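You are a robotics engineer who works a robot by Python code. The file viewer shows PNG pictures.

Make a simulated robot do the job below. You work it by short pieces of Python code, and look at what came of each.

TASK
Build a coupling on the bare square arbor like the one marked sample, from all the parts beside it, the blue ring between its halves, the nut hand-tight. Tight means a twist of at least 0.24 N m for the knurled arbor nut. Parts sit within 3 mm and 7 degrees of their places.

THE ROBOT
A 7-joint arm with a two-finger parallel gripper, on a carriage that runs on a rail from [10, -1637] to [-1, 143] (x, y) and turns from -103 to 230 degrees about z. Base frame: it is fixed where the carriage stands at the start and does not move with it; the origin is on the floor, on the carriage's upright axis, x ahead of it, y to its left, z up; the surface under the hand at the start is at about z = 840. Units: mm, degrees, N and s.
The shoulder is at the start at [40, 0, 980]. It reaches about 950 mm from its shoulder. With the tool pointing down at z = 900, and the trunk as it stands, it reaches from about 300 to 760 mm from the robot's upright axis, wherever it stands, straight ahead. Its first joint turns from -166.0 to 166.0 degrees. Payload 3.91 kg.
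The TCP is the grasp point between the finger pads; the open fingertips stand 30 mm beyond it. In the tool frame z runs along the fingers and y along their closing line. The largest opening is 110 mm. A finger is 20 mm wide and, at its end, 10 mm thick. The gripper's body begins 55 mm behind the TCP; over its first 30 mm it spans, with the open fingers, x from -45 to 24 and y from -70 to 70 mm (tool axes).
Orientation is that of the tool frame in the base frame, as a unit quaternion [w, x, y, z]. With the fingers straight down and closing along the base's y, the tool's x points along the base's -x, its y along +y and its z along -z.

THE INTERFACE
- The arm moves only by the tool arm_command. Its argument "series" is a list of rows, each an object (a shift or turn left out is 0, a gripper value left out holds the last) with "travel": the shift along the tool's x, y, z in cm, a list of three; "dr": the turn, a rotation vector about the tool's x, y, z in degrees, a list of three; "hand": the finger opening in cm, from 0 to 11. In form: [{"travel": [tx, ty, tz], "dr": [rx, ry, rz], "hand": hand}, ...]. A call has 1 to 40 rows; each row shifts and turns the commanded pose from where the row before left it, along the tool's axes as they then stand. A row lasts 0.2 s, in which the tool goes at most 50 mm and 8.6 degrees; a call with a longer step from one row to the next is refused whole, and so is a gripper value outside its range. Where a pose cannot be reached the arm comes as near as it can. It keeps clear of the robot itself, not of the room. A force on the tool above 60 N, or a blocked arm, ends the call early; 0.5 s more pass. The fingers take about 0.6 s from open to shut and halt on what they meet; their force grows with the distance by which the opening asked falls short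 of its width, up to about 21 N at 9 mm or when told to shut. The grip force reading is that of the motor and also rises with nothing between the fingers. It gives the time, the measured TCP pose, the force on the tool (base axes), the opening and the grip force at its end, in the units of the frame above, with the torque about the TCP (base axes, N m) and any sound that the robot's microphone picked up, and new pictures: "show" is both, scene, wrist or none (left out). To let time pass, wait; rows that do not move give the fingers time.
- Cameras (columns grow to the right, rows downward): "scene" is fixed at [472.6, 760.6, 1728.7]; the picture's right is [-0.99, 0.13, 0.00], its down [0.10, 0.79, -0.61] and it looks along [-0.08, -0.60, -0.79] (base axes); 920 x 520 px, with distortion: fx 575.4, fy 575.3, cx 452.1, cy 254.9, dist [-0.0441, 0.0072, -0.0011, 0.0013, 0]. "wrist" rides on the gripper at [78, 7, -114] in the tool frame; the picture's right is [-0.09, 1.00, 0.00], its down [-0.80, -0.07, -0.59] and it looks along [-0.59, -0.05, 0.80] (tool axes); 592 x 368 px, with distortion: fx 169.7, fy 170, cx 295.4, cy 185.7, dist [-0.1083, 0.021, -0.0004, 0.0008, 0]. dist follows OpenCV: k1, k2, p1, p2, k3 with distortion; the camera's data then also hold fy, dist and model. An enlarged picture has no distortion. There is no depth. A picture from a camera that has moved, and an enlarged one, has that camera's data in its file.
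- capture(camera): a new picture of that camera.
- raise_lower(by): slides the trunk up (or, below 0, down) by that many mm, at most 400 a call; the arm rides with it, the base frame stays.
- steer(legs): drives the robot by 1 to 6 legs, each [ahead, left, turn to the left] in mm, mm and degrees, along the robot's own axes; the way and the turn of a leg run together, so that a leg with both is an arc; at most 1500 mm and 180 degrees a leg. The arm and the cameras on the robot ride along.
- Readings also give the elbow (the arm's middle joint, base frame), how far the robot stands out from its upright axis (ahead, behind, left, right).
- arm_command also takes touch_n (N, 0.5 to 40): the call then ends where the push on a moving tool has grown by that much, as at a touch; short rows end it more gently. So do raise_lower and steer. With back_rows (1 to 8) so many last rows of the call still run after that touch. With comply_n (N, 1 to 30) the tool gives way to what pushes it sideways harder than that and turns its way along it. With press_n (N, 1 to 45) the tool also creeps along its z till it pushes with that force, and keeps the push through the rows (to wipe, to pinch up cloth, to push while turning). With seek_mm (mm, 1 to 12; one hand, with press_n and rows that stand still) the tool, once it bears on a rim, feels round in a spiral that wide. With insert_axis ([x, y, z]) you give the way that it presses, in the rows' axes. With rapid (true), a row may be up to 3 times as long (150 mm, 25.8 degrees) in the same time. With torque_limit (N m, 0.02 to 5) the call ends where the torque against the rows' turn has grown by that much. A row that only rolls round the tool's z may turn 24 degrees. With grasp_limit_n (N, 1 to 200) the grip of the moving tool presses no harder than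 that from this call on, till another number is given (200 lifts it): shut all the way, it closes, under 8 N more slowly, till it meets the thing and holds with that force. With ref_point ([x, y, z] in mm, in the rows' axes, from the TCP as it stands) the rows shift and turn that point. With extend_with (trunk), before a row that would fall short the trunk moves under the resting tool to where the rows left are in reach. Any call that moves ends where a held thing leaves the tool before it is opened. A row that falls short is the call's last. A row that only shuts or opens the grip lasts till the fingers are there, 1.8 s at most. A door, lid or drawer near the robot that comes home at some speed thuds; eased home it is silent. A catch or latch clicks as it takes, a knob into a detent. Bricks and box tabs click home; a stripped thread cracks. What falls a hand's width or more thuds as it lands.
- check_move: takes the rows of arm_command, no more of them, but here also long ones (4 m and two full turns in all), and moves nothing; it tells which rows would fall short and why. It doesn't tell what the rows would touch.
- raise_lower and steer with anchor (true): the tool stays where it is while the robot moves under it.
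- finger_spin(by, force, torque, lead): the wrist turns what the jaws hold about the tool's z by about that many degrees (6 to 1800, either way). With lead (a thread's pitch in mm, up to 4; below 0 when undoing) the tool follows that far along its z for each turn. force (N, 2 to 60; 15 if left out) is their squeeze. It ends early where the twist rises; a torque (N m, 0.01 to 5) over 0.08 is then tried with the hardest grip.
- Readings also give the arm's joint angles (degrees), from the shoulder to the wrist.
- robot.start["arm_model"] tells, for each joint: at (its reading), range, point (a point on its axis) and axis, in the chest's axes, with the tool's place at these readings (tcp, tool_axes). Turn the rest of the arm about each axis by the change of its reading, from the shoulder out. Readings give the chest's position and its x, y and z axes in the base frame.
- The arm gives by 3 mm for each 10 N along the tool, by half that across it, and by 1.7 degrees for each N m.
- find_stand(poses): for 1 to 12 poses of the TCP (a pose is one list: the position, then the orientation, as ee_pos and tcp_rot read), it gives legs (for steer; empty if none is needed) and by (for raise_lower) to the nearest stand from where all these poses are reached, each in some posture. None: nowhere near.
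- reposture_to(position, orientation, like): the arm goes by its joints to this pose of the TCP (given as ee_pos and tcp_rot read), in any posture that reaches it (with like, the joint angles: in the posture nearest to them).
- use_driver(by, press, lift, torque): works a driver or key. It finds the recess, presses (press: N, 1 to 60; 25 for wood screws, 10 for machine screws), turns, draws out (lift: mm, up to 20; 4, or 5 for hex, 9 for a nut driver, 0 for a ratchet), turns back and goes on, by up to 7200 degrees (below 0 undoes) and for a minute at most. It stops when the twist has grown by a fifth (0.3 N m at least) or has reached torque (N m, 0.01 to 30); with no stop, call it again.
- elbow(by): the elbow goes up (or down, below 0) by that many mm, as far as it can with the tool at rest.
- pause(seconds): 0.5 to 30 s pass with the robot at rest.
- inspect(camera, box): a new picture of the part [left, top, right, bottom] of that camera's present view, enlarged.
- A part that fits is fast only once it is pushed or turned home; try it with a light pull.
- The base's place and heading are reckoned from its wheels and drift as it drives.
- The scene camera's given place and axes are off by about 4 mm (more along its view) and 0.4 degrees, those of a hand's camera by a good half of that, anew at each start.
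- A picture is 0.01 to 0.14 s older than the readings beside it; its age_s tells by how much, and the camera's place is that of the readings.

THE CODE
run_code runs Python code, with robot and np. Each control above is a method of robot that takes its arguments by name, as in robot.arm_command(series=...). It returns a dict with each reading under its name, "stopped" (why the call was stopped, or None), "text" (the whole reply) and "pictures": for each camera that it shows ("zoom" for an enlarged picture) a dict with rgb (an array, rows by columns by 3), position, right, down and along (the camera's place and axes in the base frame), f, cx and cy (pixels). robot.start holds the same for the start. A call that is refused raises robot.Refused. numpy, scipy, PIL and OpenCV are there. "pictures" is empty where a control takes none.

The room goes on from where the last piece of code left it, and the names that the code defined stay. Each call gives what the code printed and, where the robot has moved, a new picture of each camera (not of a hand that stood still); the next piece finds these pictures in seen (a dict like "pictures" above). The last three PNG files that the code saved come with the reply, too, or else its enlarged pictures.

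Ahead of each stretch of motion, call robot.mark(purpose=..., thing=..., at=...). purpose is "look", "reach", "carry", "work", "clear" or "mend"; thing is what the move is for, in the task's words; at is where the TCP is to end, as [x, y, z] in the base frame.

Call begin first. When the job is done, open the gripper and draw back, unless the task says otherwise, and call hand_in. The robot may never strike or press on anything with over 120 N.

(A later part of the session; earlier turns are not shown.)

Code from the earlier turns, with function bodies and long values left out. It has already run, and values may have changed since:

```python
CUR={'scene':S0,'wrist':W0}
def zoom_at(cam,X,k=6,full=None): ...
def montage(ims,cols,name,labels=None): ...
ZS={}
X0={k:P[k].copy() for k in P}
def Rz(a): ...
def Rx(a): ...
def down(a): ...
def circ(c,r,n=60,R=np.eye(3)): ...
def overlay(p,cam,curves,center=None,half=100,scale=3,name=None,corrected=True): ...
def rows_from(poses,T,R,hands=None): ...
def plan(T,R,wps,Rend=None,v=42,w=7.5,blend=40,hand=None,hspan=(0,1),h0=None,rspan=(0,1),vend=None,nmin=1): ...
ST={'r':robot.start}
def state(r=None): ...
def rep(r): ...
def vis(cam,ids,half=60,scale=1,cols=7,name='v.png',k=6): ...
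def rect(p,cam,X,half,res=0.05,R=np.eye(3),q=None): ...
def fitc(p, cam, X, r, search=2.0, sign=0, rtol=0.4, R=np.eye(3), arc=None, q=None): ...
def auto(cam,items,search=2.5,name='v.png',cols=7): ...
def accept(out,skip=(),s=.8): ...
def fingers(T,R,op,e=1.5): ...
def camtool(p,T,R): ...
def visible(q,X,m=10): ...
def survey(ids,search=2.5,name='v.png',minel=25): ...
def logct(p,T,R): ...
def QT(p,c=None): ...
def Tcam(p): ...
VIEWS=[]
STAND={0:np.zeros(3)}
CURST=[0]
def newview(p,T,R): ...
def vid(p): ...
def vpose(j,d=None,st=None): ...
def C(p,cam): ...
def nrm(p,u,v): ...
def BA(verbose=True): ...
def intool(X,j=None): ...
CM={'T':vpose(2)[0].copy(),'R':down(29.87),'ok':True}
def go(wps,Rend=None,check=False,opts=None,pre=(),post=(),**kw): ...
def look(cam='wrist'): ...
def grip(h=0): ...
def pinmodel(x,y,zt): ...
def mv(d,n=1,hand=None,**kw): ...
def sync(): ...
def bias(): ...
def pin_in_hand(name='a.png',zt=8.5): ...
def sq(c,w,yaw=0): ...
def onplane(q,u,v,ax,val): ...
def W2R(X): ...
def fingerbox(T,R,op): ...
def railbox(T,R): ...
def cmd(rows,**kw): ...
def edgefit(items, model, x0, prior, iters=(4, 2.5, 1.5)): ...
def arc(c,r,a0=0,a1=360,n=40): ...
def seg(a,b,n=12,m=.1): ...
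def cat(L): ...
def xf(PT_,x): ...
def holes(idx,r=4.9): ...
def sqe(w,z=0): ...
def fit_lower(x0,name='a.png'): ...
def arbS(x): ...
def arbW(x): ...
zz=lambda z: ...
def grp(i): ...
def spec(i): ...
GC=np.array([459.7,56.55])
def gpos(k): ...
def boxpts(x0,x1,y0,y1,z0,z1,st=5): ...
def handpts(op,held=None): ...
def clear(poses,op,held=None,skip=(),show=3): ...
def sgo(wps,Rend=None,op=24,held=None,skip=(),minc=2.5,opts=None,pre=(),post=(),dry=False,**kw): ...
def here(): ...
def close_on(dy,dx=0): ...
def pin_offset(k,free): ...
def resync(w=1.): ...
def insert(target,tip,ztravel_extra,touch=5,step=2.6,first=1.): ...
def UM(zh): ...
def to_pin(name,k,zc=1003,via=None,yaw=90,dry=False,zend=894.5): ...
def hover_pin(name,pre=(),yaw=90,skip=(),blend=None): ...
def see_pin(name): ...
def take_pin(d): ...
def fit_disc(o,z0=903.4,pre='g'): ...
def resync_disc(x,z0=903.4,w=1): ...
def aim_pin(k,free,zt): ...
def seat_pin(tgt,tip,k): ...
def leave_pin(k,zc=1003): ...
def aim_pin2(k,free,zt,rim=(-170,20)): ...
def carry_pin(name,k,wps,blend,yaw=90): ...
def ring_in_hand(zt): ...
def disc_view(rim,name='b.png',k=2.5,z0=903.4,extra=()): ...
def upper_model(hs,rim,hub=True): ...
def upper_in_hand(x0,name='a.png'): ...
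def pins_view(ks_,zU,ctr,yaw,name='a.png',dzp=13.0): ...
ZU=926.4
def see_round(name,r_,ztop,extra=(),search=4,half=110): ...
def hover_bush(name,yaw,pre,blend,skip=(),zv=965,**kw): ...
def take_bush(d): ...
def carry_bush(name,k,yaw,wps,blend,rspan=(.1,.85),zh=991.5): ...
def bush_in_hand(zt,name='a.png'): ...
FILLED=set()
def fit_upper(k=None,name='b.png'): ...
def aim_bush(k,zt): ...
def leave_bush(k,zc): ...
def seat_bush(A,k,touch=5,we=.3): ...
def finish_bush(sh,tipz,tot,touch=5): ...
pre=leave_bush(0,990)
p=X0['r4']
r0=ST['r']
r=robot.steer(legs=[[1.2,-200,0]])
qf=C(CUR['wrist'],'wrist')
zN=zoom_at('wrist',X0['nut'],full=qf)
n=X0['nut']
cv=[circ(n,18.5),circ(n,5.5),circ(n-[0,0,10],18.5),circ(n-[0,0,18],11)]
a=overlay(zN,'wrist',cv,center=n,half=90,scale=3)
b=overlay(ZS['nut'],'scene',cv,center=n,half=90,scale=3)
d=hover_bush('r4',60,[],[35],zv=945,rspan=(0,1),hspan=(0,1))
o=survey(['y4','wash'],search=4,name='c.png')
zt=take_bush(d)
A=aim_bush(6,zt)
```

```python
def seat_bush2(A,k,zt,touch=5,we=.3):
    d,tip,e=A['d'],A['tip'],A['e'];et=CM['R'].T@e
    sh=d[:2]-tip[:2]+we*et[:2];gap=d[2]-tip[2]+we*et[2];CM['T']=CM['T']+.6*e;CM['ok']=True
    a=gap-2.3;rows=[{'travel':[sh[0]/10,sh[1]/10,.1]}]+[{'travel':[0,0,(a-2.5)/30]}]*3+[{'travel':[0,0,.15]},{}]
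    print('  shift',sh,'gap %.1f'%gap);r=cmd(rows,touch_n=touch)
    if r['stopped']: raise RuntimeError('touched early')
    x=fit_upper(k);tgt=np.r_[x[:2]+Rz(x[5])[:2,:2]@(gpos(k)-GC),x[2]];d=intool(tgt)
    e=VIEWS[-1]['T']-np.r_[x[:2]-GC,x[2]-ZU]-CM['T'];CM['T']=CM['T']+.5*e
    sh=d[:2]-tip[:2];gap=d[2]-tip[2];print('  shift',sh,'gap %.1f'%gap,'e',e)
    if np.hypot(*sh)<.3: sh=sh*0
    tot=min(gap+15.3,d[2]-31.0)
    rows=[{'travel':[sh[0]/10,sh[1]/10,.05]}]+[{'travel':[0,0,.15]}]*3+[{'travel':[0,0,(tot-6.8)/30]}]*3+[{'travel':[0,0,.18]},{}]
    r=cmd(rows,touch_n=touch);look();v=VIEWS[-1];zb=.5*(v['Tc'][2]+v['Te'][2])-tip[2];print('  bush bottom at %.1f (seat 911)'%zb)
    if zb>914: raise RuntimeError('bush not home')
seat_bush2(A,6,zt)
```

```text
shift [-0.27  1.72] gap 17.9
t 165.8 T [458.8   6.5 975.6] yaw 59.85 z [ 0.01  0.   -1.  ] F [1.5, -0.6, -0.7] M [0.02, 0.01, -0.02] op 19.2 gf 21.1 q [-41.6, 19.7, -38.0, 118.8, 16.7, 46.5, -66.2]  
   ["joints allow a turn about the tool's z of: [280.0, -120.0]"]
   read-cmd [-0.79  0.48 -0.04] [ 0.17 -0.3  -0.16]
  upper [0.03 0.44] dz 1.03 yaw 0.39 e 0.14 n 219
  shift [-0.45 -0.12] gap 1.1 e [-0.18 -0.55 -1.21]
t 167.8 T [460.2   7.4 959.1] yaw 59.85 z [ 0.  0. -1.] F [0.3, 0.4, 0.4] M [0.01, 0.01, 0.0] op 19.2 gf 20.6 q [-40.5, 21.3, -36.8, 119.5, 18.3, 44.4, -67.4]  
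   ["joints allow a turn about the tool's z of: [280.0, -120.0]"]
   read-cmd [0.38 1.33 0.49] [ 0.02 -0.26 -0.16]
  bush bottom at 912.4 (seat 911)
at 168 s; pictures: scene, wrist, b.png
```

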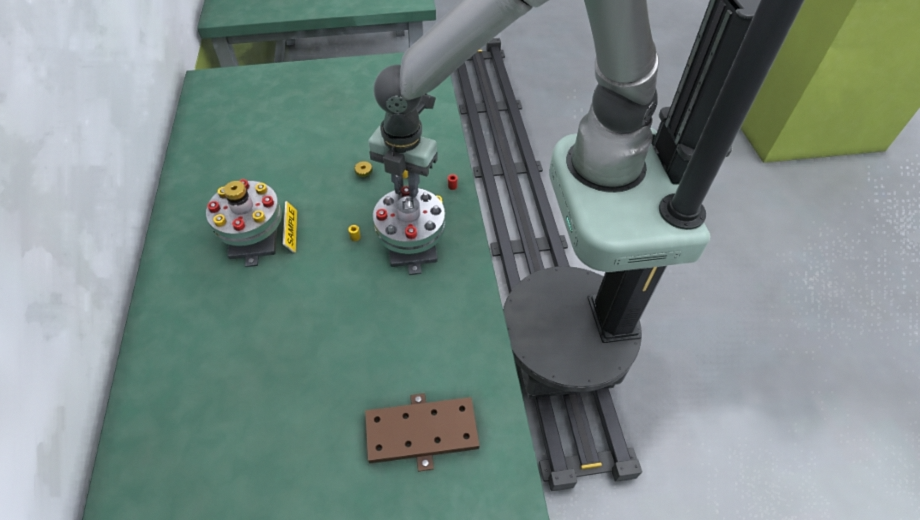

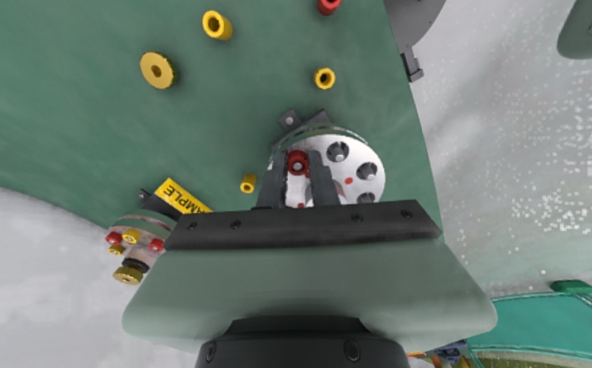

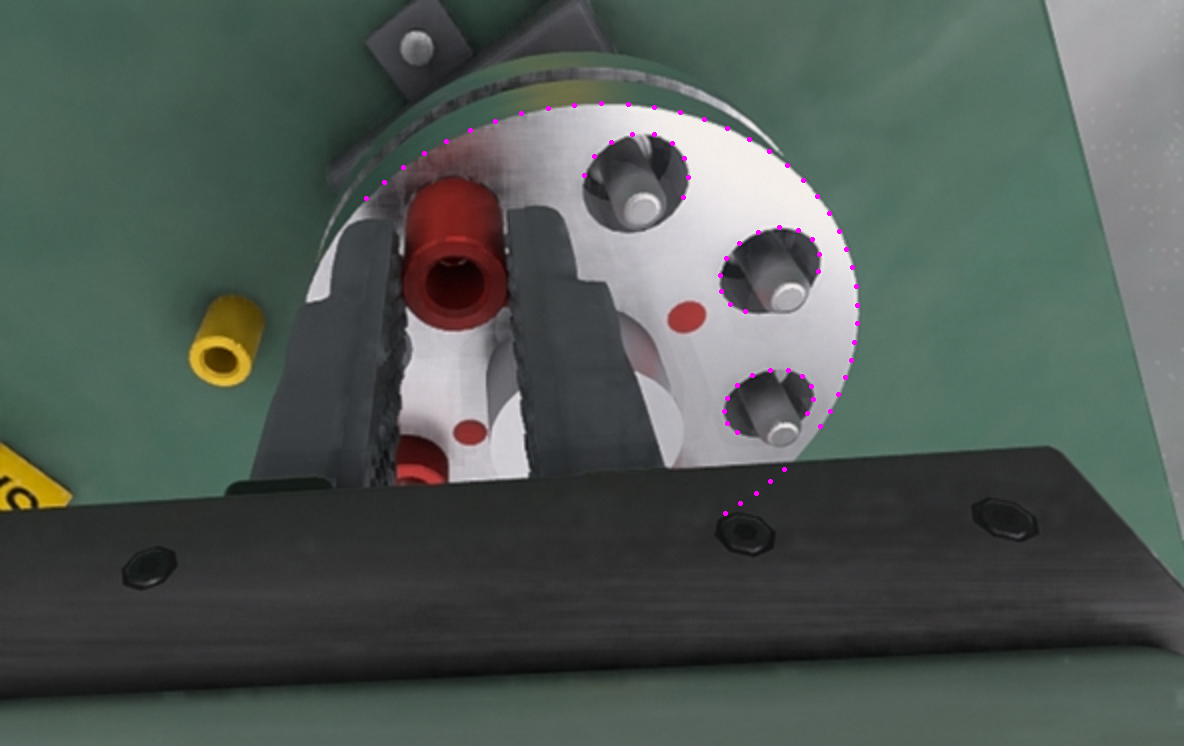

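```python
import inspect as _ins
def fit_upper(k=None,name='b.png'):
    qf=C(look(),'wrist');T,R=vpose(len(VIEWS)-1);cam=qf['position']
    def free(Pw):
        ok=np.ones(len(Pw),bool)
        for s in np.linspace(.02,.8,60):
            W=Pw+(cam-Pw)*s;t=(W-T)@R
            ok&=~((np.abs(t[:,0])<12)&(np.abs(t[:,1])<27)&(t[:,2]<32))&~((np.hypot(t[:,0],t[:,1])<13)&(t[:,2]<50))&~((t[:,0]<26)&(t[:,2]<-53))
            rr=np.hypot(*(W[:,:2]-GC).T);ok&=~((rr<23)&(W[:,2]<952))&~((rr<7)&(W[:,2]<968))
            for j in range(8):
                rr=np.hypot(*(W[:,:2]-gpos(j)).T);ok&=~((rr<(12 if j in FILLED else 6.8))&(W[:,2]<941)&(W[:,2]>ZU+.5))
        return ok
    dots=[arc(30.2*np.array([np.cos(np.radians(90*j)),np.sin(np.radians(90*j)),0]),4.45,n=24) for j in range(4)] if USEDOTS[0] else []
    m=cat([arc(50*np.array([np.cos(np.radians(45*j)),np.sin(np.radians(45*j)),0]),10.75,n=48) for j in range(8) if j not in FILLED]+[arc([0,0,0],66.05,n=240)]+dots)
    ok=free(m[0]+np.r_[GC,ZU]);m=(m[0][ok],m[1][ok])
    z=zoom_at('wrist',np.r_[GC,ZU],full=qf,k=2.6)
    x,e=edgefit([C(z,'wrist')],lambda x:[xf(m,x)],np.r_[GC,ZU,0,0,.4],[3,3,.5,.01,.01,.5],iters=(6,4,2,1.2));print('  upper',x[:2]-GC,'dz %.2f yaw %.2f e %.2f n %d'%(x[2]-ZU,x[5],e,ok.sum()))
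    overlay(z,'wrist',[p[None] for p in xf(m,x)[0][::3]],scale=1,name=name);return x
USEDOTS=[False]
pre=leave_bush(6,990)
d=hover_bush('r2',60,pre,[16,35],skip=[('finger','B6'),('finger','P6')],zv=975,op=28,hspan=(.4,1))
```

```text
t 168.6 T [460.2   7.3 959.2] yaw 59.85 z [ 0.  0. -1.] F [0.5, -0.2, 0.6] M [0.01, -0.02, 0.0] op 26.5 gf 0.0 q [-40.4, 21.3, -36.8, 119.5, 18.3, 44.4, -67.4]  
   ['mean force: [-0.33, -0.08, 0.11]', "joints allow a turn about the tool's z of: [280.0, -120.0]"]
   read-cmd [0.38 1.23 0.59] [ 0.02 -0.26 -0.16]
  clearance [(('finger', 'P5'), 8.8), (('finger', 'low'), 9.9), (('finger', 'hub'), 12.7)]
t 171.3 T [360.2 -82.4 905. ] yaw 59.85 z [ 0.01  0.   -1.  ] F [-0.5, 0.5, 0.0] M [0.04, -0.01, -0.02] op 33.6 gf 0.1 q [-32.0, 16.4, -39.2, 140.0, 22.1, 28.8, -85.3]  
   ["joints allow a turn about the tool's z of: [300.0, -170.0]"]
   read-cmd [0.54 2.88 0.  ] [ 0.17 -0.3  -0.16]
r2 in tool [ 2.81 -0.91 39.66] r 10.11 sc 35 world off [-0.39 -1.46  0.  ]
at 171 s; pictures: scene, wrist, a.png
```

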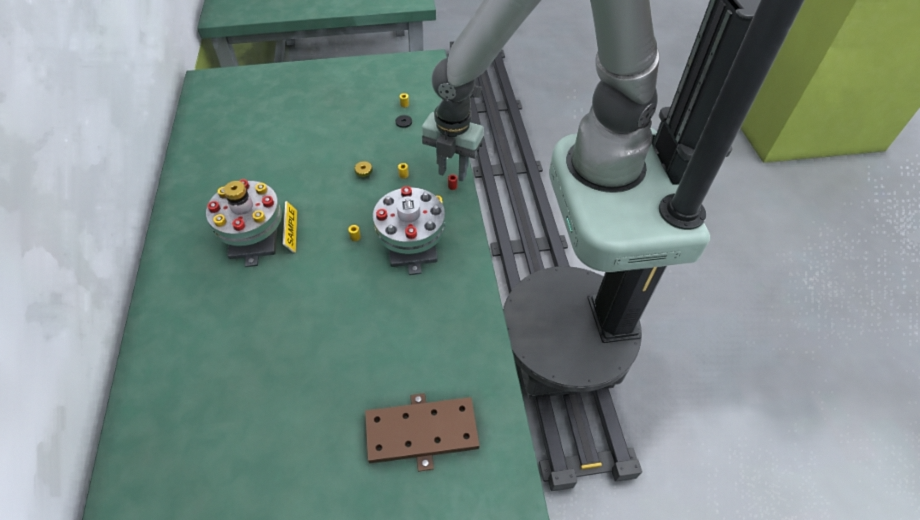

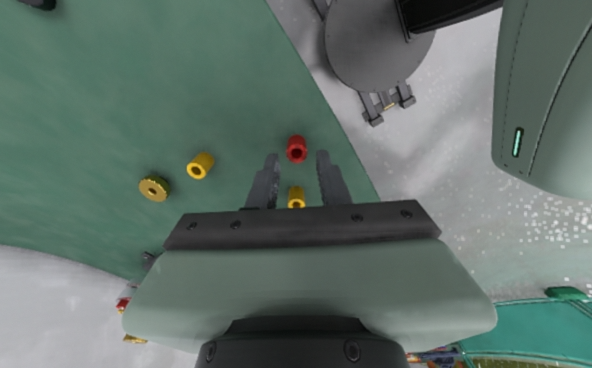

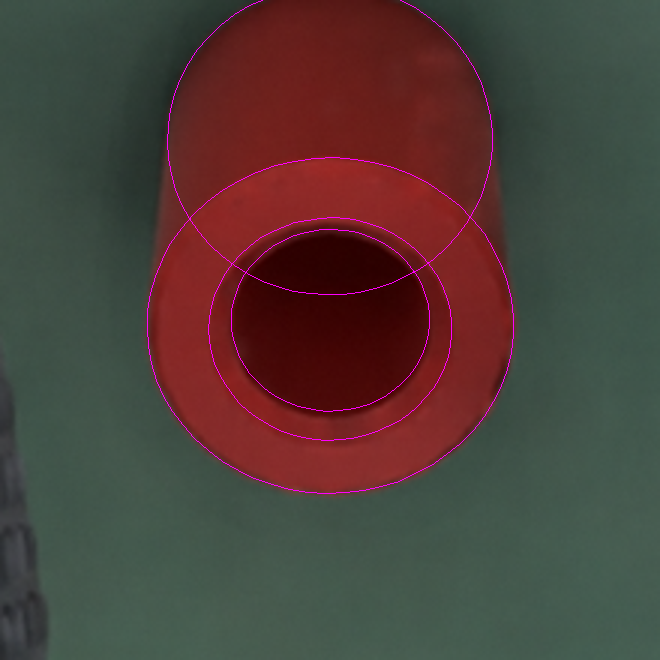

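```python
zt=take_bush(d)
carry_bush('r2',4,60,[975,[392,15,1001]],[35,25])
A=aim_bush(4,zt)
if np.hypot(*(A['d'][:2]-A['tip'][:2]))<4.5: seat_bush2(A,4,zt)
```

```text
t 172.6 T [359.  -85.2 888.7] yaw 59.85 z [ 0.01  0.   -1.  ] F [-0.4, 0.5, -0.4] M [0.03, 0.01, -0.02] op 19.5 gf 21.2 q [-28.0, 19.2, -35.6, 140.6, 26.4, 25.9, -89.8]  
   ['mean force: [-0.16, -0.06, -0.04]', "joints allow a turn about the tool's z of: [300.0, -170.0]"]
   read-cmd [-0.1   2.03  2.16] [ 0.17 -0.3  -0.16]
  zt 22.5
  clearance [(('held', 'P4'), 3.9), (('finger', 'hub'), 12.5), (('held', 'low'), 17.0)]
t 174.9 T [409.   58.6 992.1] yaw 59.84 z [ 0. -0. -1.] F [0.4, 0.1, 0.2] M [-0.02, 0.0, 0.01] op 19.5 gf 21.0 q [-52.7, 12.2, -38.2, 124.3, 10.3, 46.3, -51.8]  
   ["joints allow a turn about the tool's z of: [280.0, -130.0]"]
   read-cmd [-0.99  2.31  0.6 ] [-0.14 -0.21 -0.16]
  bush top [-0.95 -0.22 22.45] 10.12 bottom [-0.71 -0.23 48.05]
  upper [ 0.82 -0.59] dz 0.17 yaw 0.42 e 0.11 n 232
  hole in tool [ 1.48 -1.78 65.3 ] tip [-0.83 -0.23 48.45] actual-cmd [-0.95  1.88  0.19]
  shift [ 1.97 -1.03] gap 16.8
t 176.3 T [410.6  55.3 978.2] yaw 59.84 z [ 0. -0. -1.] F [-1.2, -1.1, 0.5] M [0.02, -0.02, 0.01] op 19.5 gf 21.6 q [-51.3, 13.9, -37.5, 125.3, 12.0, 44.1, -53.8]  
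   ["joints allow a turn about the tool's z of: [280.0, -130.0]"]
   read-cmd [1.26 0.1  1.07] [-0.14 -0.21 -0.16]
  upper [0.26 0.17] dz 0.45 yaw 0.41 e 0.11 n 191
  shift [-0.36  0.36] gap 1.9 e [ 0.09 -0.29 -0.35]
t 178.3 T [409.6  55.6 961.3] yaw 59.84 z [ 0. -0. -1.] F [-0.5, -0.5, -0.3] M [0.02, -0.03, 0.01] op 19.5 gf 21.0 q [-50.1, 15.8, -36.3, 126.2, 13.9, 41.6, -55.3]  
   ["joints allow a turn about the tool's z of: [270.0, -130.0]"]
   read-cmd [0.35 0.05 1.57] [-0.14 -0.21 -0.16]
  bush bottom at 913.0 (seat 911)
at 178 s; pictures: scene, wrist, a.png, b.png
```

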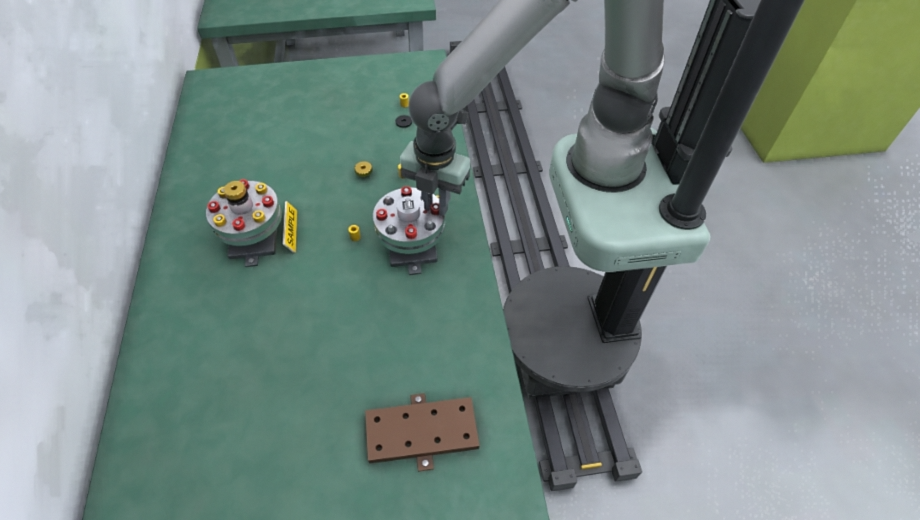

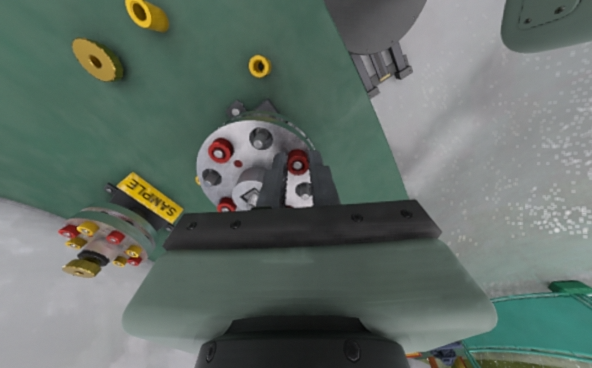

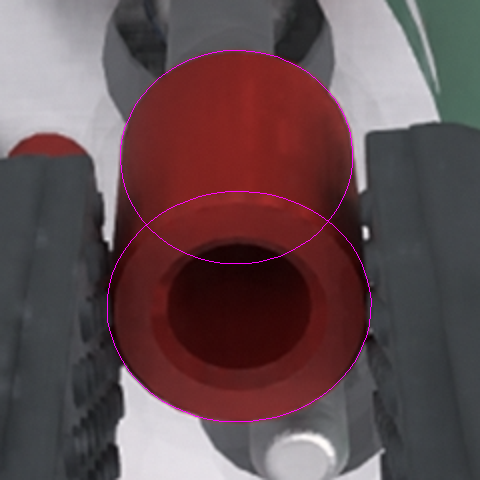

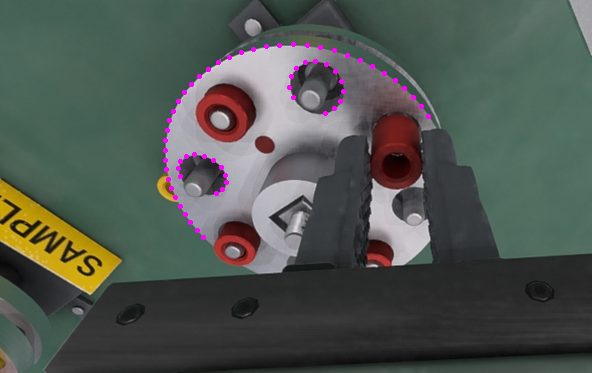

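```python
pre=leave_bush(4,988)
d=hover_bush('y2',52,pre,[14,30],skip=[('finger','B4'),('finger','P4')],zv=985,op=28,hspan=(.5,1))
print(clear([(CM['T']-[0,0,19],CM['R'])],33,skip=('y2',)))
```

```text
t 178.9 T [409.6  55.6 961.3] yaw 59.84 z [ 0. -0. -1.] F [0.6, -0.3, -0.7] M [-0.02, 0.0, 0.01] op 26.6 gf 0.0 q [-50.1, 15.8, -36.3, 126.2, 13.9, 41.6, -55.3]  
   ['mean force: [0.05, -0.14, 0.15]', "joints allow a turn about the tool's z of: [270.0, -130.0]"]
   read-cmd [0.35 0.05 1.57] [-0.14 -0.21 -0.16]
  clearance [(('finger', 'hub'), 3.7), (('finger', 'P5'), 7.2), (('finger', 'low'), 10.9)]
t 180.8 T [402.1 -28.8 906.1] yaw 51.69 z [ 0.   -0.01 -1.  ] F [0.0, -0.3, -0.3] M [0.02, 0.02, 0.02] op 33.4 gf 0.1 q [-37.8, 21.1, -36.4, 132.8, 23.2, 31.9, -68.4]  
   ["joints allow a turn about the tool's z of: [280.0, -190.0]"]
   read-cmd [2.97 0.64 1.1 ] [-0.31 -0.15 -0.3 ]
y2 in tool [ 1.75  0.92 39.62] r 10.17 sc 42 world off [-0.61 -0.44  0.  ]
  clearance [(('box', 'P5'), 9.5), (('box', 'B6'), 15.1), (('box', 'P6'), 18.1)]
9.504834468519887
at 181 s; pictures: scene, wrist, a.png
```

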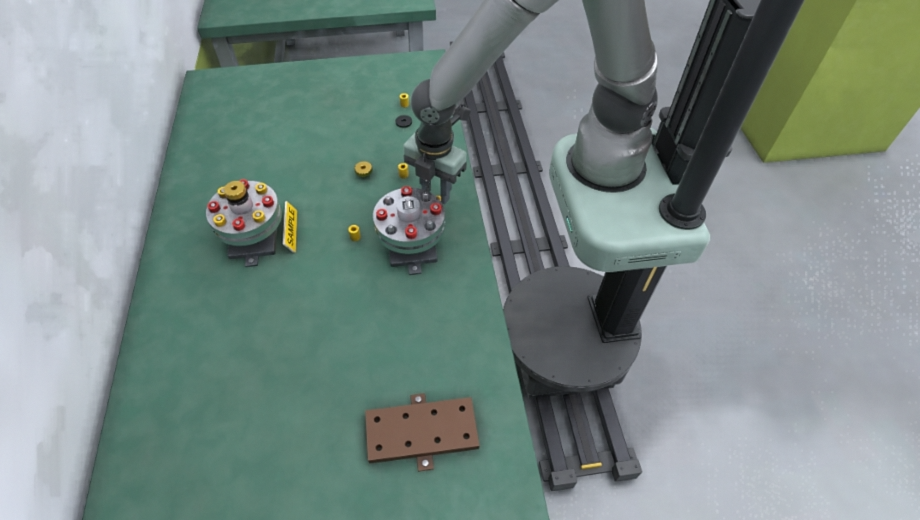

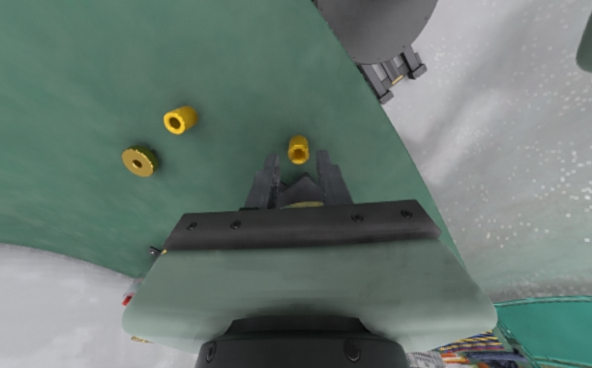

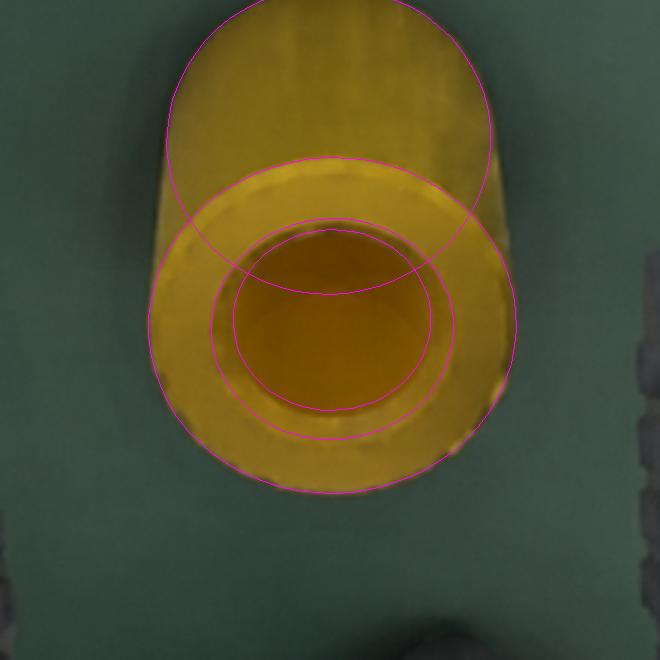

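```python
zt=take_bush(d)
carry_bush('y2',3,45,[1003,[410,45,1004]],[35,25])
A=aim_bush(3,zt)
if np.hypot(*(A['d'][:2]-A['tip'][:2]))<4.5: seat_bush2(A,3,zt)
```

```text
t 182.1 T [398.6 -28.5 887.6] yaw 51.85 z [ 0. -0. -1.] F [0.2, 0.5, 0.8] M [0.02, -0.01, 0.0] op 19.4 gf 21.4 q [-34.9, 23.1, -33.4, 133.7, 26.4, 29.1, -71.4]  
   ['mean force: [0.01, -0.19, 0.12]', "joints allow a turn about the tool's z of: [280.0, -190.0]"]
   read-cmd [0.84 1.42 1.02] [-0.   -0.26 -0.15]
  zt 21.7
  clearance [(('held', 'P3'), 3.9), (('held', 'hub'), 13.1), (('finger', 'hub'), 13.6)]
t 184.2 T [425.7  93.7 993.2] yaw 45.03 z [ 0.01 -0.   -1.  ] F [0.1, 0.4, -0.1] M [0.02, 0.01, 0.01] op 19.4 gf 21.4 q [-56.1, 16.4, -39.2, 119.5, 13.6, 48.2, -35.9]  
   ["joints allow a turn about the tool's z of: [250.0, -150.0]"]
   read-cmd [0.99 2.08 1.7 ] [-0.23 -0.34  0.03]
  bush top [ 0.1  -0.29 21.72] 10.12 bottom [ 0.2   0.06 47.32]
  upper [-0.56 -0.16] dz -0.19 yaw 0.38 e 0.11 n 268
  hole in tool [ 1.61  0.26 66.18] tip [ 0.15 -0.12 47.72] actual-cmd [0.92 0.84 1.08]
  shift [1.09 0.35] gap 18.1
t 185.5 T [424.6  91.6 976.5] yaw 45.03 z [ 0.   -0.01 -1.  ] F [0.3, 0.9, -0.1] M [-0.01, -0.02, -0.01] op 19.4 gf 20.9 q [-55.1, 18.0, -38.2, 120.8, 15.1, 45.7, -37.3]  
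   ["joints allow a turn about the tool's z of: [250.0, -150.0]"]
   read-cmd [0.36 0.   0.18] [-0.27 -0.24  0.03]
  upper [ 0.08 -0.27] dz 0.46 yaw 0.38 e 0.12 n 222
  shift [-0.17 -0.4 ] gap 1.5 e [-0.22  0.25 -0.7 ]
t 187.5 T [424.9  93.  960.4] yaw 45.03 z [ 0.   -0.01 -1.  ] F [0.4, -0.1, -0.8] M [-0.02, 0.02, -0.02] op 19.4 gf 20.7 q [-53.8, 19.8, -36.9, 121.5, 16.8, 43.5, -38.7]  
   ["joints allow a turn about the tool's z of: [250.0, -150.0]"]
   read-cmd [0.37 1.44 1.23] [-0.27 -0.24  0.03]
  bush bottom at 912.7 (seat 911)
at 188 s; pictures: scene, wrist, a.png, b.png
```

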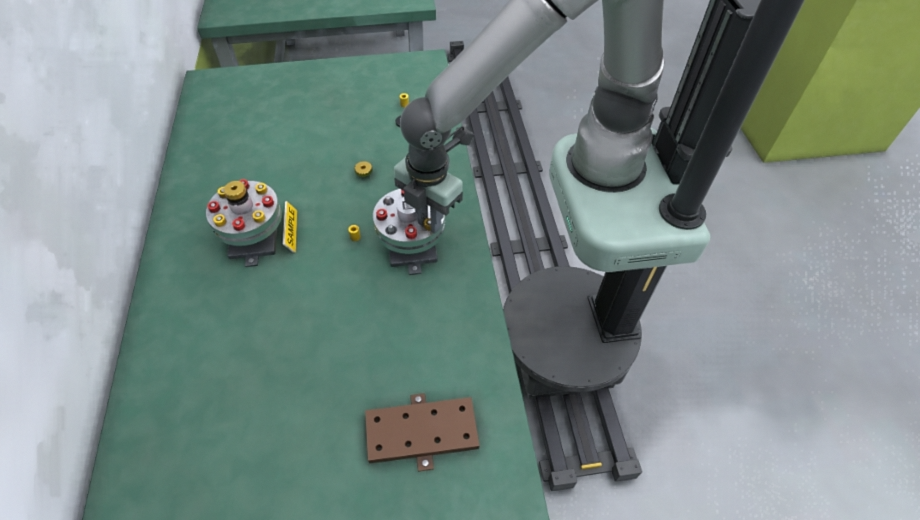

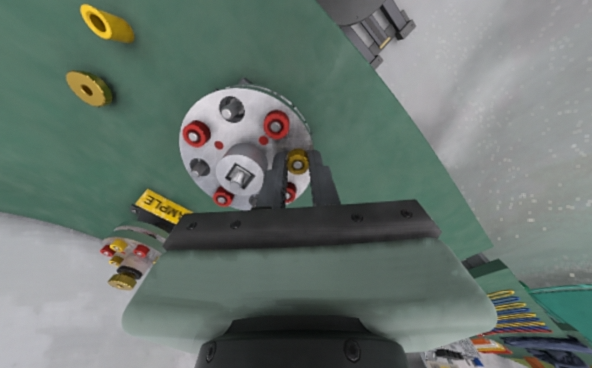

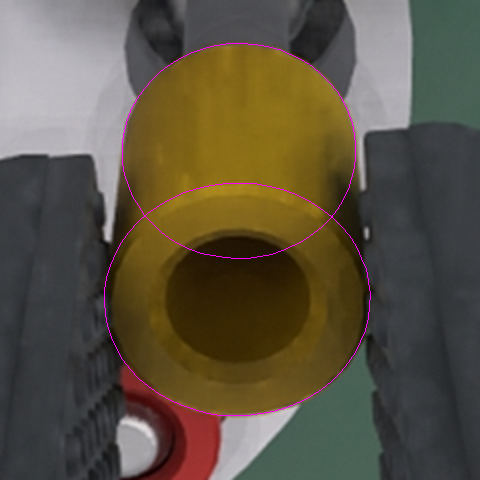

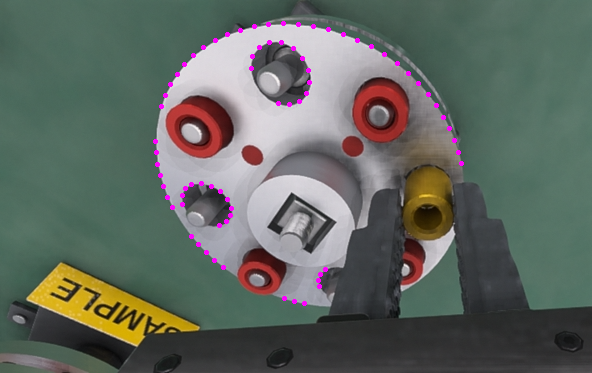

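```python
x=fit_upper();qf=C(CUR['wrist'],'wrist')
for j in (4,6):
    t=np.r_[x[:2]+Rz(x[5])[:2,:2]@(gpos(j)-GC)*30.2/50,x[2]];z=zoom_at('wrist',t,full=qf);c,rr,sc=fitc(z,'wrist',t,4.4,search=1.5,rtol=.6);print(j,c-t,rr,np.linalg.norm((c-x[:3])[:2]))
pre=leave_bush(3,1006)
d=hover_bush('y3',45,pre+[[440,-20,1002]],[14,50,35],skip=[('finger','B3'),('finger','P3')],zv=965,op=27,hspan=(.5,1))
```

```text
upper [-0.09 -0.03] dz 0.02 yaw 0.33 e 0.12 n 196
4 [0.38 0.27 0.  ] 4.434548722603846 29.82417506780794
6 [0.23 0.26 0.  ] 4.418327472646723 29.9441546715015
t 188.3 T [424.9  93.  960.4] yaw 45.03 z [ 0.   -0.01 -1.  ] F [0.2, 0.4, 0.4] M [0.01, -0.02, -0.01] op 26.2 gf 0.1 q [-53.8, 19.8, -36.9, 121.5, 16.8, 43.5, -38.7]  
   ['mean force: [0.06, -0.05, 0.31]', "joints allow a turn about the tool's z of: [250.0, -150.0]"]
   read-cmd [0.37 1.44 1.23] [-0.27 -0.24  0.03]
  clearance [(('finger', 'hub'), 4.6), (('finger', 'arb'), 6.9), (('finger', 'low'), 10.2)]
t 190.9 T [ 461.1 -132.2  905. ] yaw 45.03 z [ 0.01 -0.   -1.  ] F [0.6, 0.4, -1.3] M [-0.03, 0.0, -0.01] op 33.2 gf 0.1 q [-21.4, 29.0, -37.1, 121.4, 28.4, 38.0, -80.0]  
   ["joints allow a turn about the tool's z of: [290.0, -170.0]"]
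   read-cmd [1.   0.31 0.  ] [-0.12 -0.3   0.03]
y3 in tool [-0.4   0.34 38.81] r 10.15 sc 58 world off [0.03 0.61 0.  ]
at 191 s; pictures: scene, wrist, b.png, a.png
```

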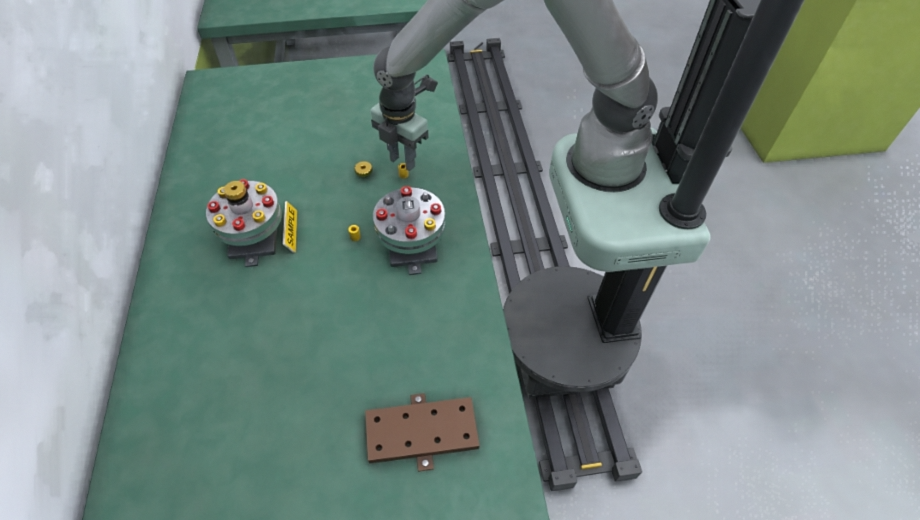

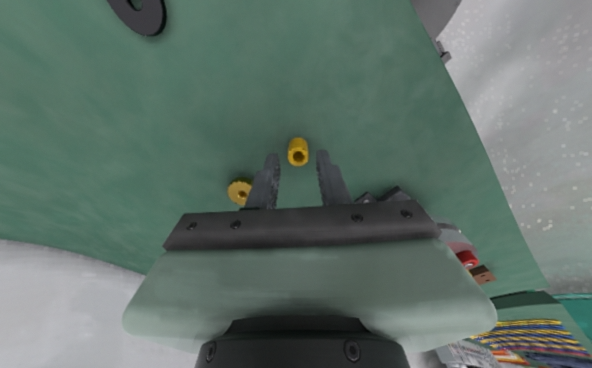

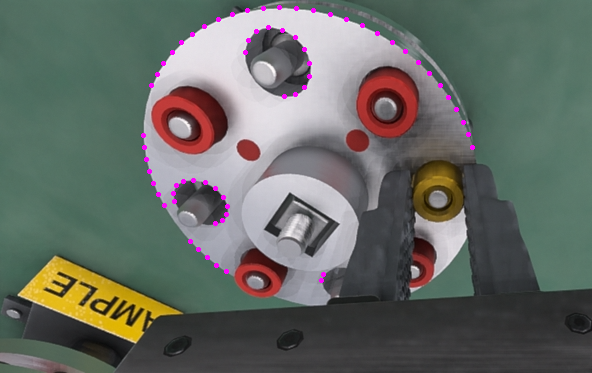

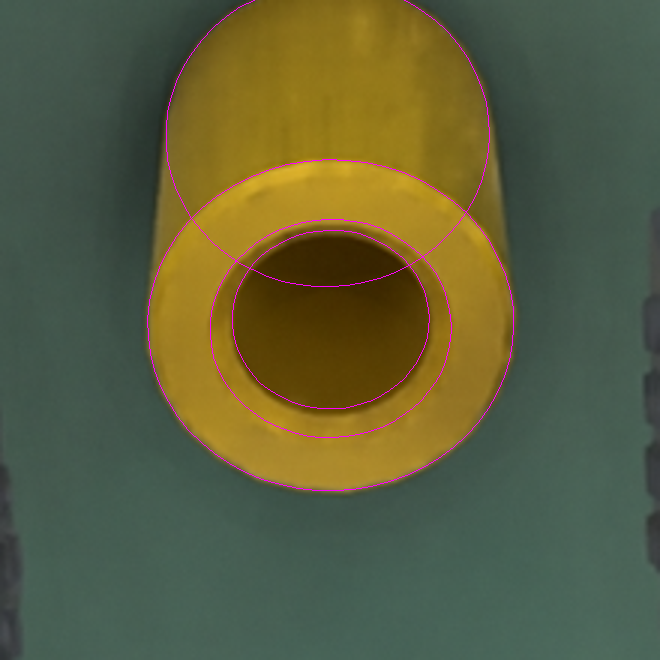

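```python
zt=take_bush(d)
carry_bush('y3',7,45,[985,[486,-20,1002]],[40,20])
A=aim_bush(7,zt)
if np.hypot(*(A['d'][:2]-A['tip'][:2]))<4.5: seat_bush2(A,7,zt)
```

```text
t 192.2 T [ 460.3 -132.   887.1] yaw 45.03 z [ 0. -0. -1.] F [0.8, -0.5, 0.2] M [0.01, -0.02, 0.02] op 19.6 gf 21.1 q [-19.7, 30.8, -35.0, 121.8, 30.2, 35.7, -81.4]  
   ['mean force: [-0.21, 0.06, -0.05]', "joints allow a turn about the tool's z of: [290.0, -170.0]"]
   read-cmd [ 0.27  0.05 -0.29] [-0.06 -0.15  0.03]
  zt 21.4
  clearance [(('held', 'P7'), 3.9), (('finger', 'hub'), 14.2), (('held', 'low'), 17.0)]
t 194.4 T [496.3  21.2 993.1] yaw 44.92 z [ 0. -0. -1.] F [-0.3, 0.1, -0.4] M [-0.01, 0.0, -0.02] op 19.6 gf 20.8 q [-43.1, 23.9, -40.5, 110.5, 19.3, 52.3, -51.8]  
   ["joints allow a turn about the tool's z of: [260.0, -140.0]"]
   read-cmd [1.02 0.43 1.6 ] [-0.06 -0.15 -0.08]
  bush top [ 0.37 -0.27 21.38] 10.1 bottom [ 0.54 -0.15 46.98]
  upper [-0.59  0.96] dz 0.31 yaw 0.31 e 0.15 n 236
  hole in tool [ 0.1   1.37 65.59] tip [ 0.45 -0.21 47.38] actual-cmd [ 1.13 -0.65  0.49]
  shift [-0.46  1.2 ] gap 18.1
t 195.8 T [495.5  22.  977.4] yaw 45.18 z [ 0. -0. -1.] F [-0.6, -0.2, -0.5] M [-0.04, 0.0, 0.02] op 19.6 gf 21.1 q [-42.5, 25.1, -39.5, 111.5, 20.4, 50.3, -52.5]  
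   ["joints allow a turn about the tool's z of: [260.0, -140.0]"]
   read-cmd [0.07 0.45 1.36] [-0.06 -0.15  0.18]
  upper [ 0.14 -0.01] dz -0.22 yaw 0.37 e 0.13 n 192
  shift [ 0.12 -0.17] gap 3.3 e [0.11 0.17 1.07]
t 197.9 T [494.1  22.9 959.7] yaw 45.03 z [ 0. -0. -1.] F [0.6, 0.4, 0.2] M [0.02, -0.01, 0.02] op 19.6 gf 20.9 q [-41.3, 26.7, -38.1, 112.6, 21.8, 47.7, -53.6]  
   ["joints allow a turn about the tool's z of: [260.0, -190.0]"]
   read-cmd [-1.39  1.26  1.75] [-0.06 -0.15  0.03]
  bush bottom at 912.1 (seat 911)
at 198 s; pictures: scene, wrist, a.png, b.png
```

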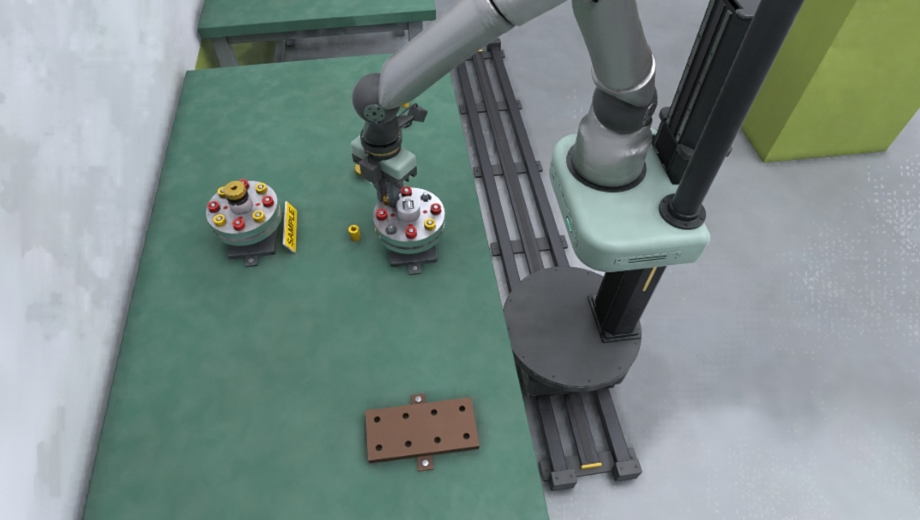

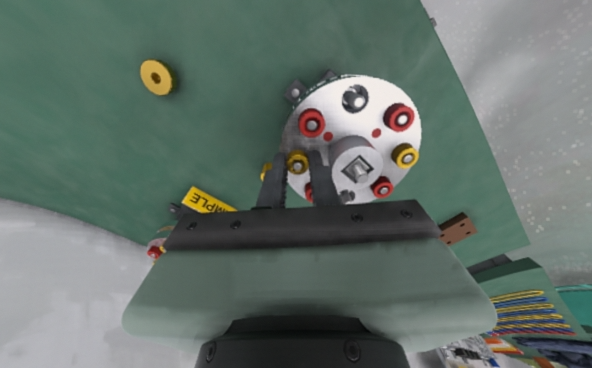

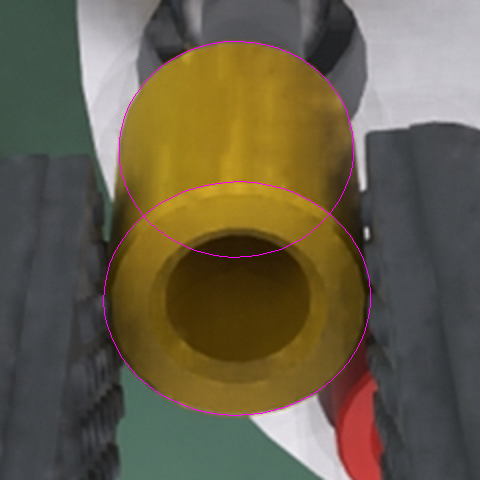

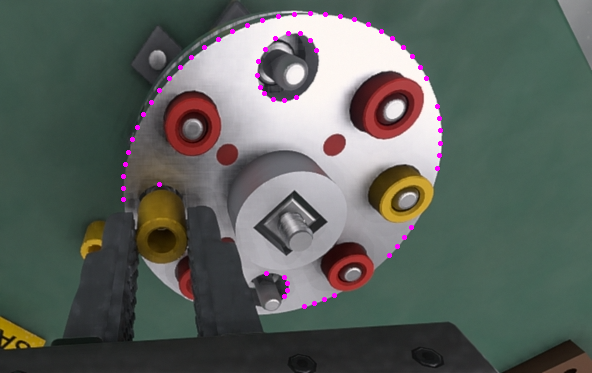

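```python
pre=leave_bush(7,988)
d=hover_bush('y1',-15,pre,[14,30],skip=[('finger','B7'),('finger','P7')],zv=985,op=28,hspan=(.5,1),rspan=(.15,.9),w=8.2)
print(clear([(CM['T']-[0,0,19],CM['R'])],33,skip=('y1',)))
```

```text
t 198.5 T [494.1  22.9 959.7] yaw 45.03 z [ 0. -0. -1.] F [0.3, -0.5, 0.4] M [0.0, 0.0, 0.01] op 26.1 gf 0.0 q [-41.3, 26.6, -38.1, 112.6, 21.8, 47.7, -53.7]  
   ['mean force: [-0.12, -0.15, 0.05]', "joints allow a turn about the tool's z of: [260.0, -190.0]"]
   read-cmd [-1.39  1.26  1.75] [-0.02 -0.26  0.03]
  clearance [(('finger', 'hub'), 4.5), (('finger', 'low'), 4.6), (('finger', 'B0'), 14.5)]
t 201.4 T [569.7  29.  907.1] yaw -15.17 z [ 0.  0. -1.] F [-0.4, -0.9, -0.1] M [0.01, -0.01, -0.02] op 33.3 gf 0.0 q [-41.8, 45.2, -45.8, 98.8, 39.4, 53.4, -5.0]  
   ["joints allow a turn about the tool's z of: [190.0, -240.0]"]
   read-cmd [0.44 1.27 2.1 ] [ 0.11 -0.01 -0.17]
y1 in tool [ 0.24 -1.04 39.63] r 10.11 sc 61 world off [-0.98 -0.    0.  ]
  clearance [(('cam', 'arb'), 12.6), (('rail', 'low'), 27.4), (('cam', 'hub'), 27.5)]
12.624935834576611
at 201 s; pictures: scene, wrist, a.png
```

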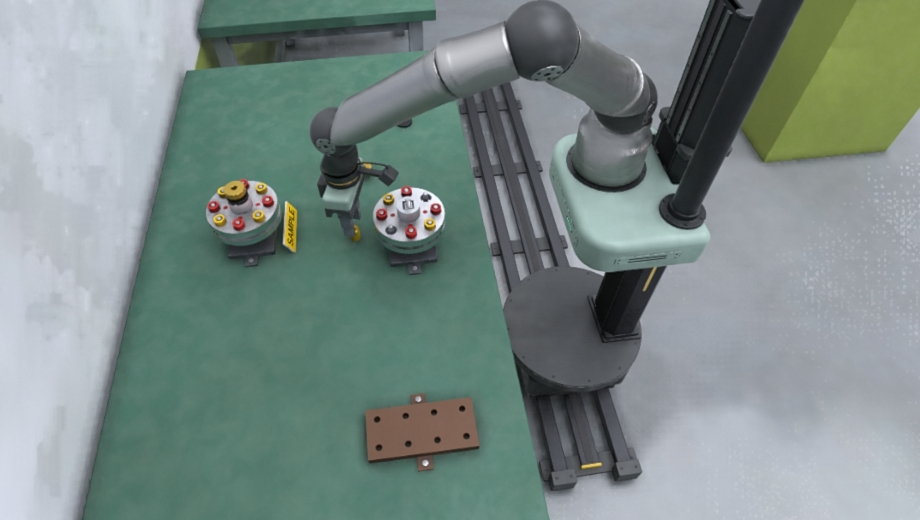

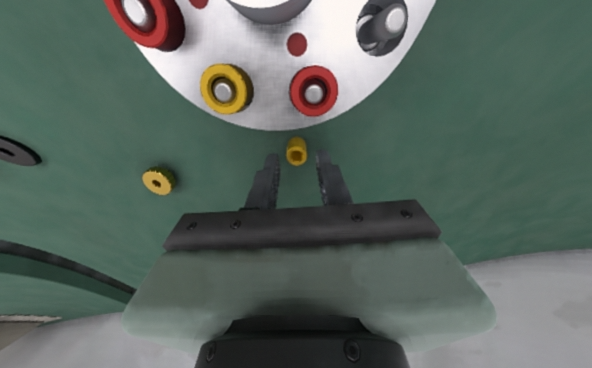

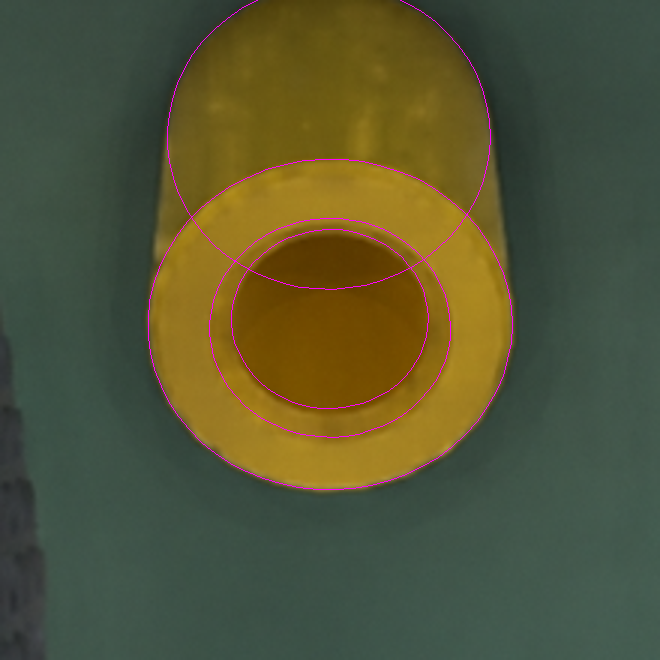

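```python
zt=take_bush(d)
carry_bush('y1',1,-45,[1004],[40])
A=aim_bush(1,zt)
if np.hypot(*(A['d'][:2]-A['tip'][:2]))<4.5: seat_bush2(A,1,zt)
```

```text
t 202.7 T [569.5  29.  888.2] yaw -15.06 z [ 0.  0. -1.] F [-0.1, 0.2, -0.3] M [0.03, 0.02, 0.02] op 19.4 gf 21.2 q [-40.8, 46.6, -44.3, 99.3, 40.6, 51.4, -5.9]  
   ['mean force: [-0.39, 0.27, -0.02]', "joints allow a turn about the tool's z of: [190.0, -240.0]"]
   read-cmd [0.55 1.8  1.63] [ 0.11 -0.01 -0.06]
  zt 21.7
  clearance [(('held', 'P1'), 3.9), (('finger', 'hub'), 13.9), (('held', 'P0'), 14.5)]
t 204.9 T [496.5  91.5 991.5] yaw -45.18 z [ 0.01 -0.   -1.  ] F [0.6, -0.1, -0.6] M [-0.01, -0.01, -0.02] op 19.4 gf 21.5 q [-65.0, 35.7, -61.9, 107.2, 36.2, 59.5, 33.3]  
   ["joints allow a turn about the tool's z of: [160.0, -240.0]"]
   read-cmd [1.08 0.02 0.  ] [-0.24 -0.27 -0.18]
  bush top [-0.78 -0.25 21.75] 10.15 bottom [-0.6  -0.28 47.35]
  upper [-0.06 -0.14] dz 0.57 yaw 0.43 e 0.13 n 210
  hole in tool [ 0.28 -0.88 64.32] tip [-0.69 -0.27 47.75] actual-cmd [ 0.4   0.81 -0.78]
  shift [ 1.06 -0.35] gap 16.8
t 206.3 T [494.2  93.1 977.7] yaw -45.18 z [ 0.01 -0.   -1.  ] F [0.1, -0.8, 0.0] M [0.01, 0.01, -0.02] op 19.4 gf 21.6 q [-64.4, 36.4, -60.7, 108.3, 37.3, 57.7, 32.6]  
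   ["joints allow a turn about the tool's z of: [160.0, -290.0]"]
   read-cmd [-0.46  0.63  1.17] [-0.24 -0.27 -0.18]
  upper [-0.03  0.45] dz -0.19 yaw 0.40 e 0.13 n 177
  shift [-0.04  0.8 ] gap 2.9 e [-0.49 -0.48  0.56]
t 208.3 T [494.6  92.1 959.9] yaw -45.18 z [ 0.01 -0.   -1.  ] F [-0.2, -0.5, -0.5] M [-0.02, 0.01, -0.03] op 19.4 gf 21.1 q [-63.0, 37.8, -58.8, 109.0, 38.8, 55.8, 31.6]  
   ["joints allow a turn about the tool's z of: [160.0, -290.0]"]
   read-cmd [-0.41 -0.66  1.34] [-0.24 -0.27 -0.18]
  bush bottom at 911.9 (seat 911)
at 208 s; pictures: scene, wrist, a.png, b.png
```

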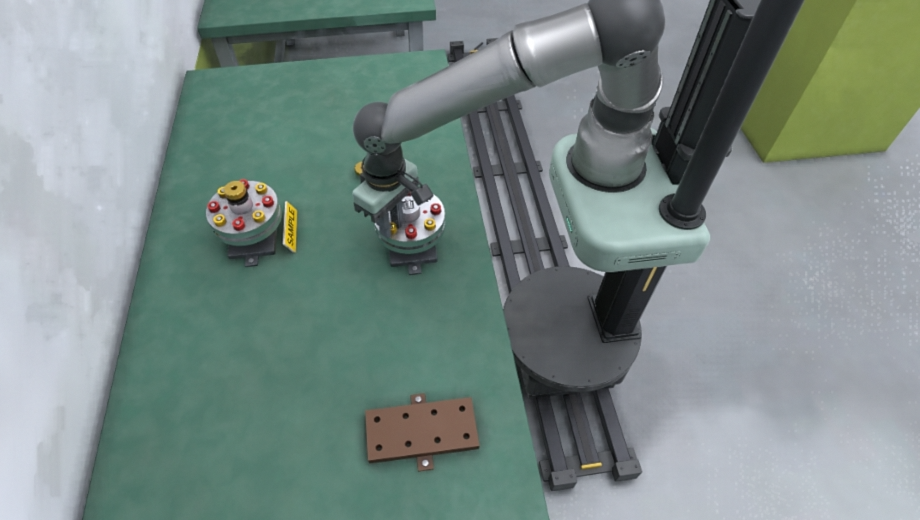

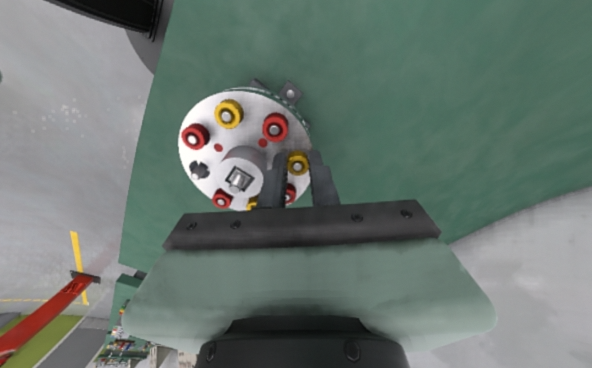

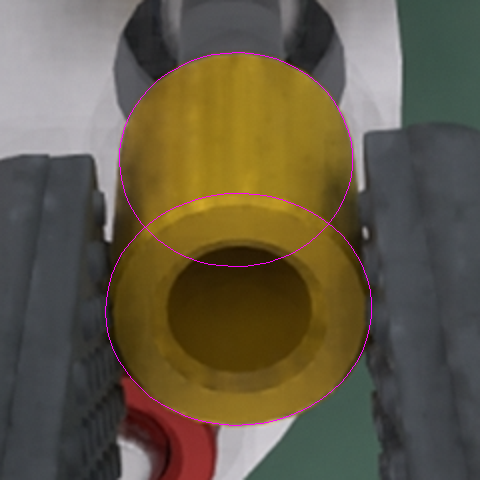

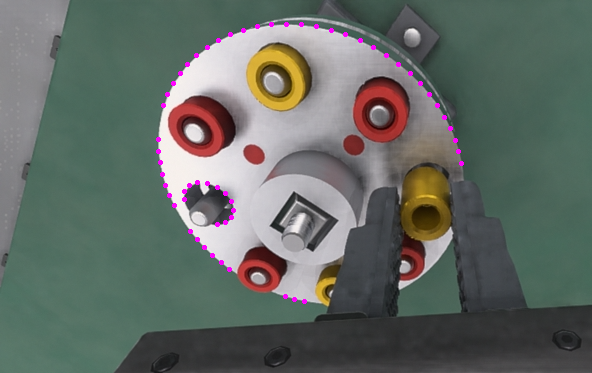

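```python
print(ST['r']['elbow'])
pre=leave_bush(1,1007)
d=hover_bush('y4',-45,pre+[[478,-40,1002]],[14,50,35],skip=[('finger','B1'),('finger','P1')],zv=945,op=27,hspan=(.5,1))
print(ST['r']['elbow'])
o=survey(['wash'],search=3,name='c.png')
```

```text
[181.2, 145.8, 1340.2]
t 208.9 T [494.4  91.9 959.9] yaw -45.18 z [ 0.01  0.   -1.  ] F [0.2, 0.4, -0.4] M [-0.01, 0.01, 0.0] op 26.1 gf 0.2 q [-62.7, 37.5, -58.5, 109.2, 39.2, 55.6, 31.2]  
   ['mean force: [-0.41, -0.13, -0.38]', "joints allow a turn about the tool's z of: [160.0, -290.0]"]
   read-cmd [-0.61 -0.86  1.34] [ 0.12 -0.3  -0.18]
  clearance [(('finger', 'hub'), 5.6), (('finger', 'arb'), 7.7), (('finger', 'low'), 10.1)]
t 212.5 T [ 439.6 -370.2  906.1] yaw -45.03 z [ 0. -0. -1.] F [0.4, -0.5, 0.2] M [-0.02, 0.03, -0.04] op 33.2 gf 0.1 q [0.4, 43.9, -51.2, 105.8, 43.5, 51.8, -27.2]  
   ["joints allow a turn about the tool's z of: [220.0, -230.0]"]
   read-cmd [-0.8   0.29  1.1 ] [-0.09 -0.21 -0.03]
y4 in tool [-0.27  0.08 39.52] r 10.12 sc 55 world off [-0.19 -0.13  0.  ]
[320.3, -91.6, 1310.0]
wash [ 0.26 -0.15] r 19.68 sc 23 |
at 213 s; pictures: scene, wrist, a.png, c.png
```

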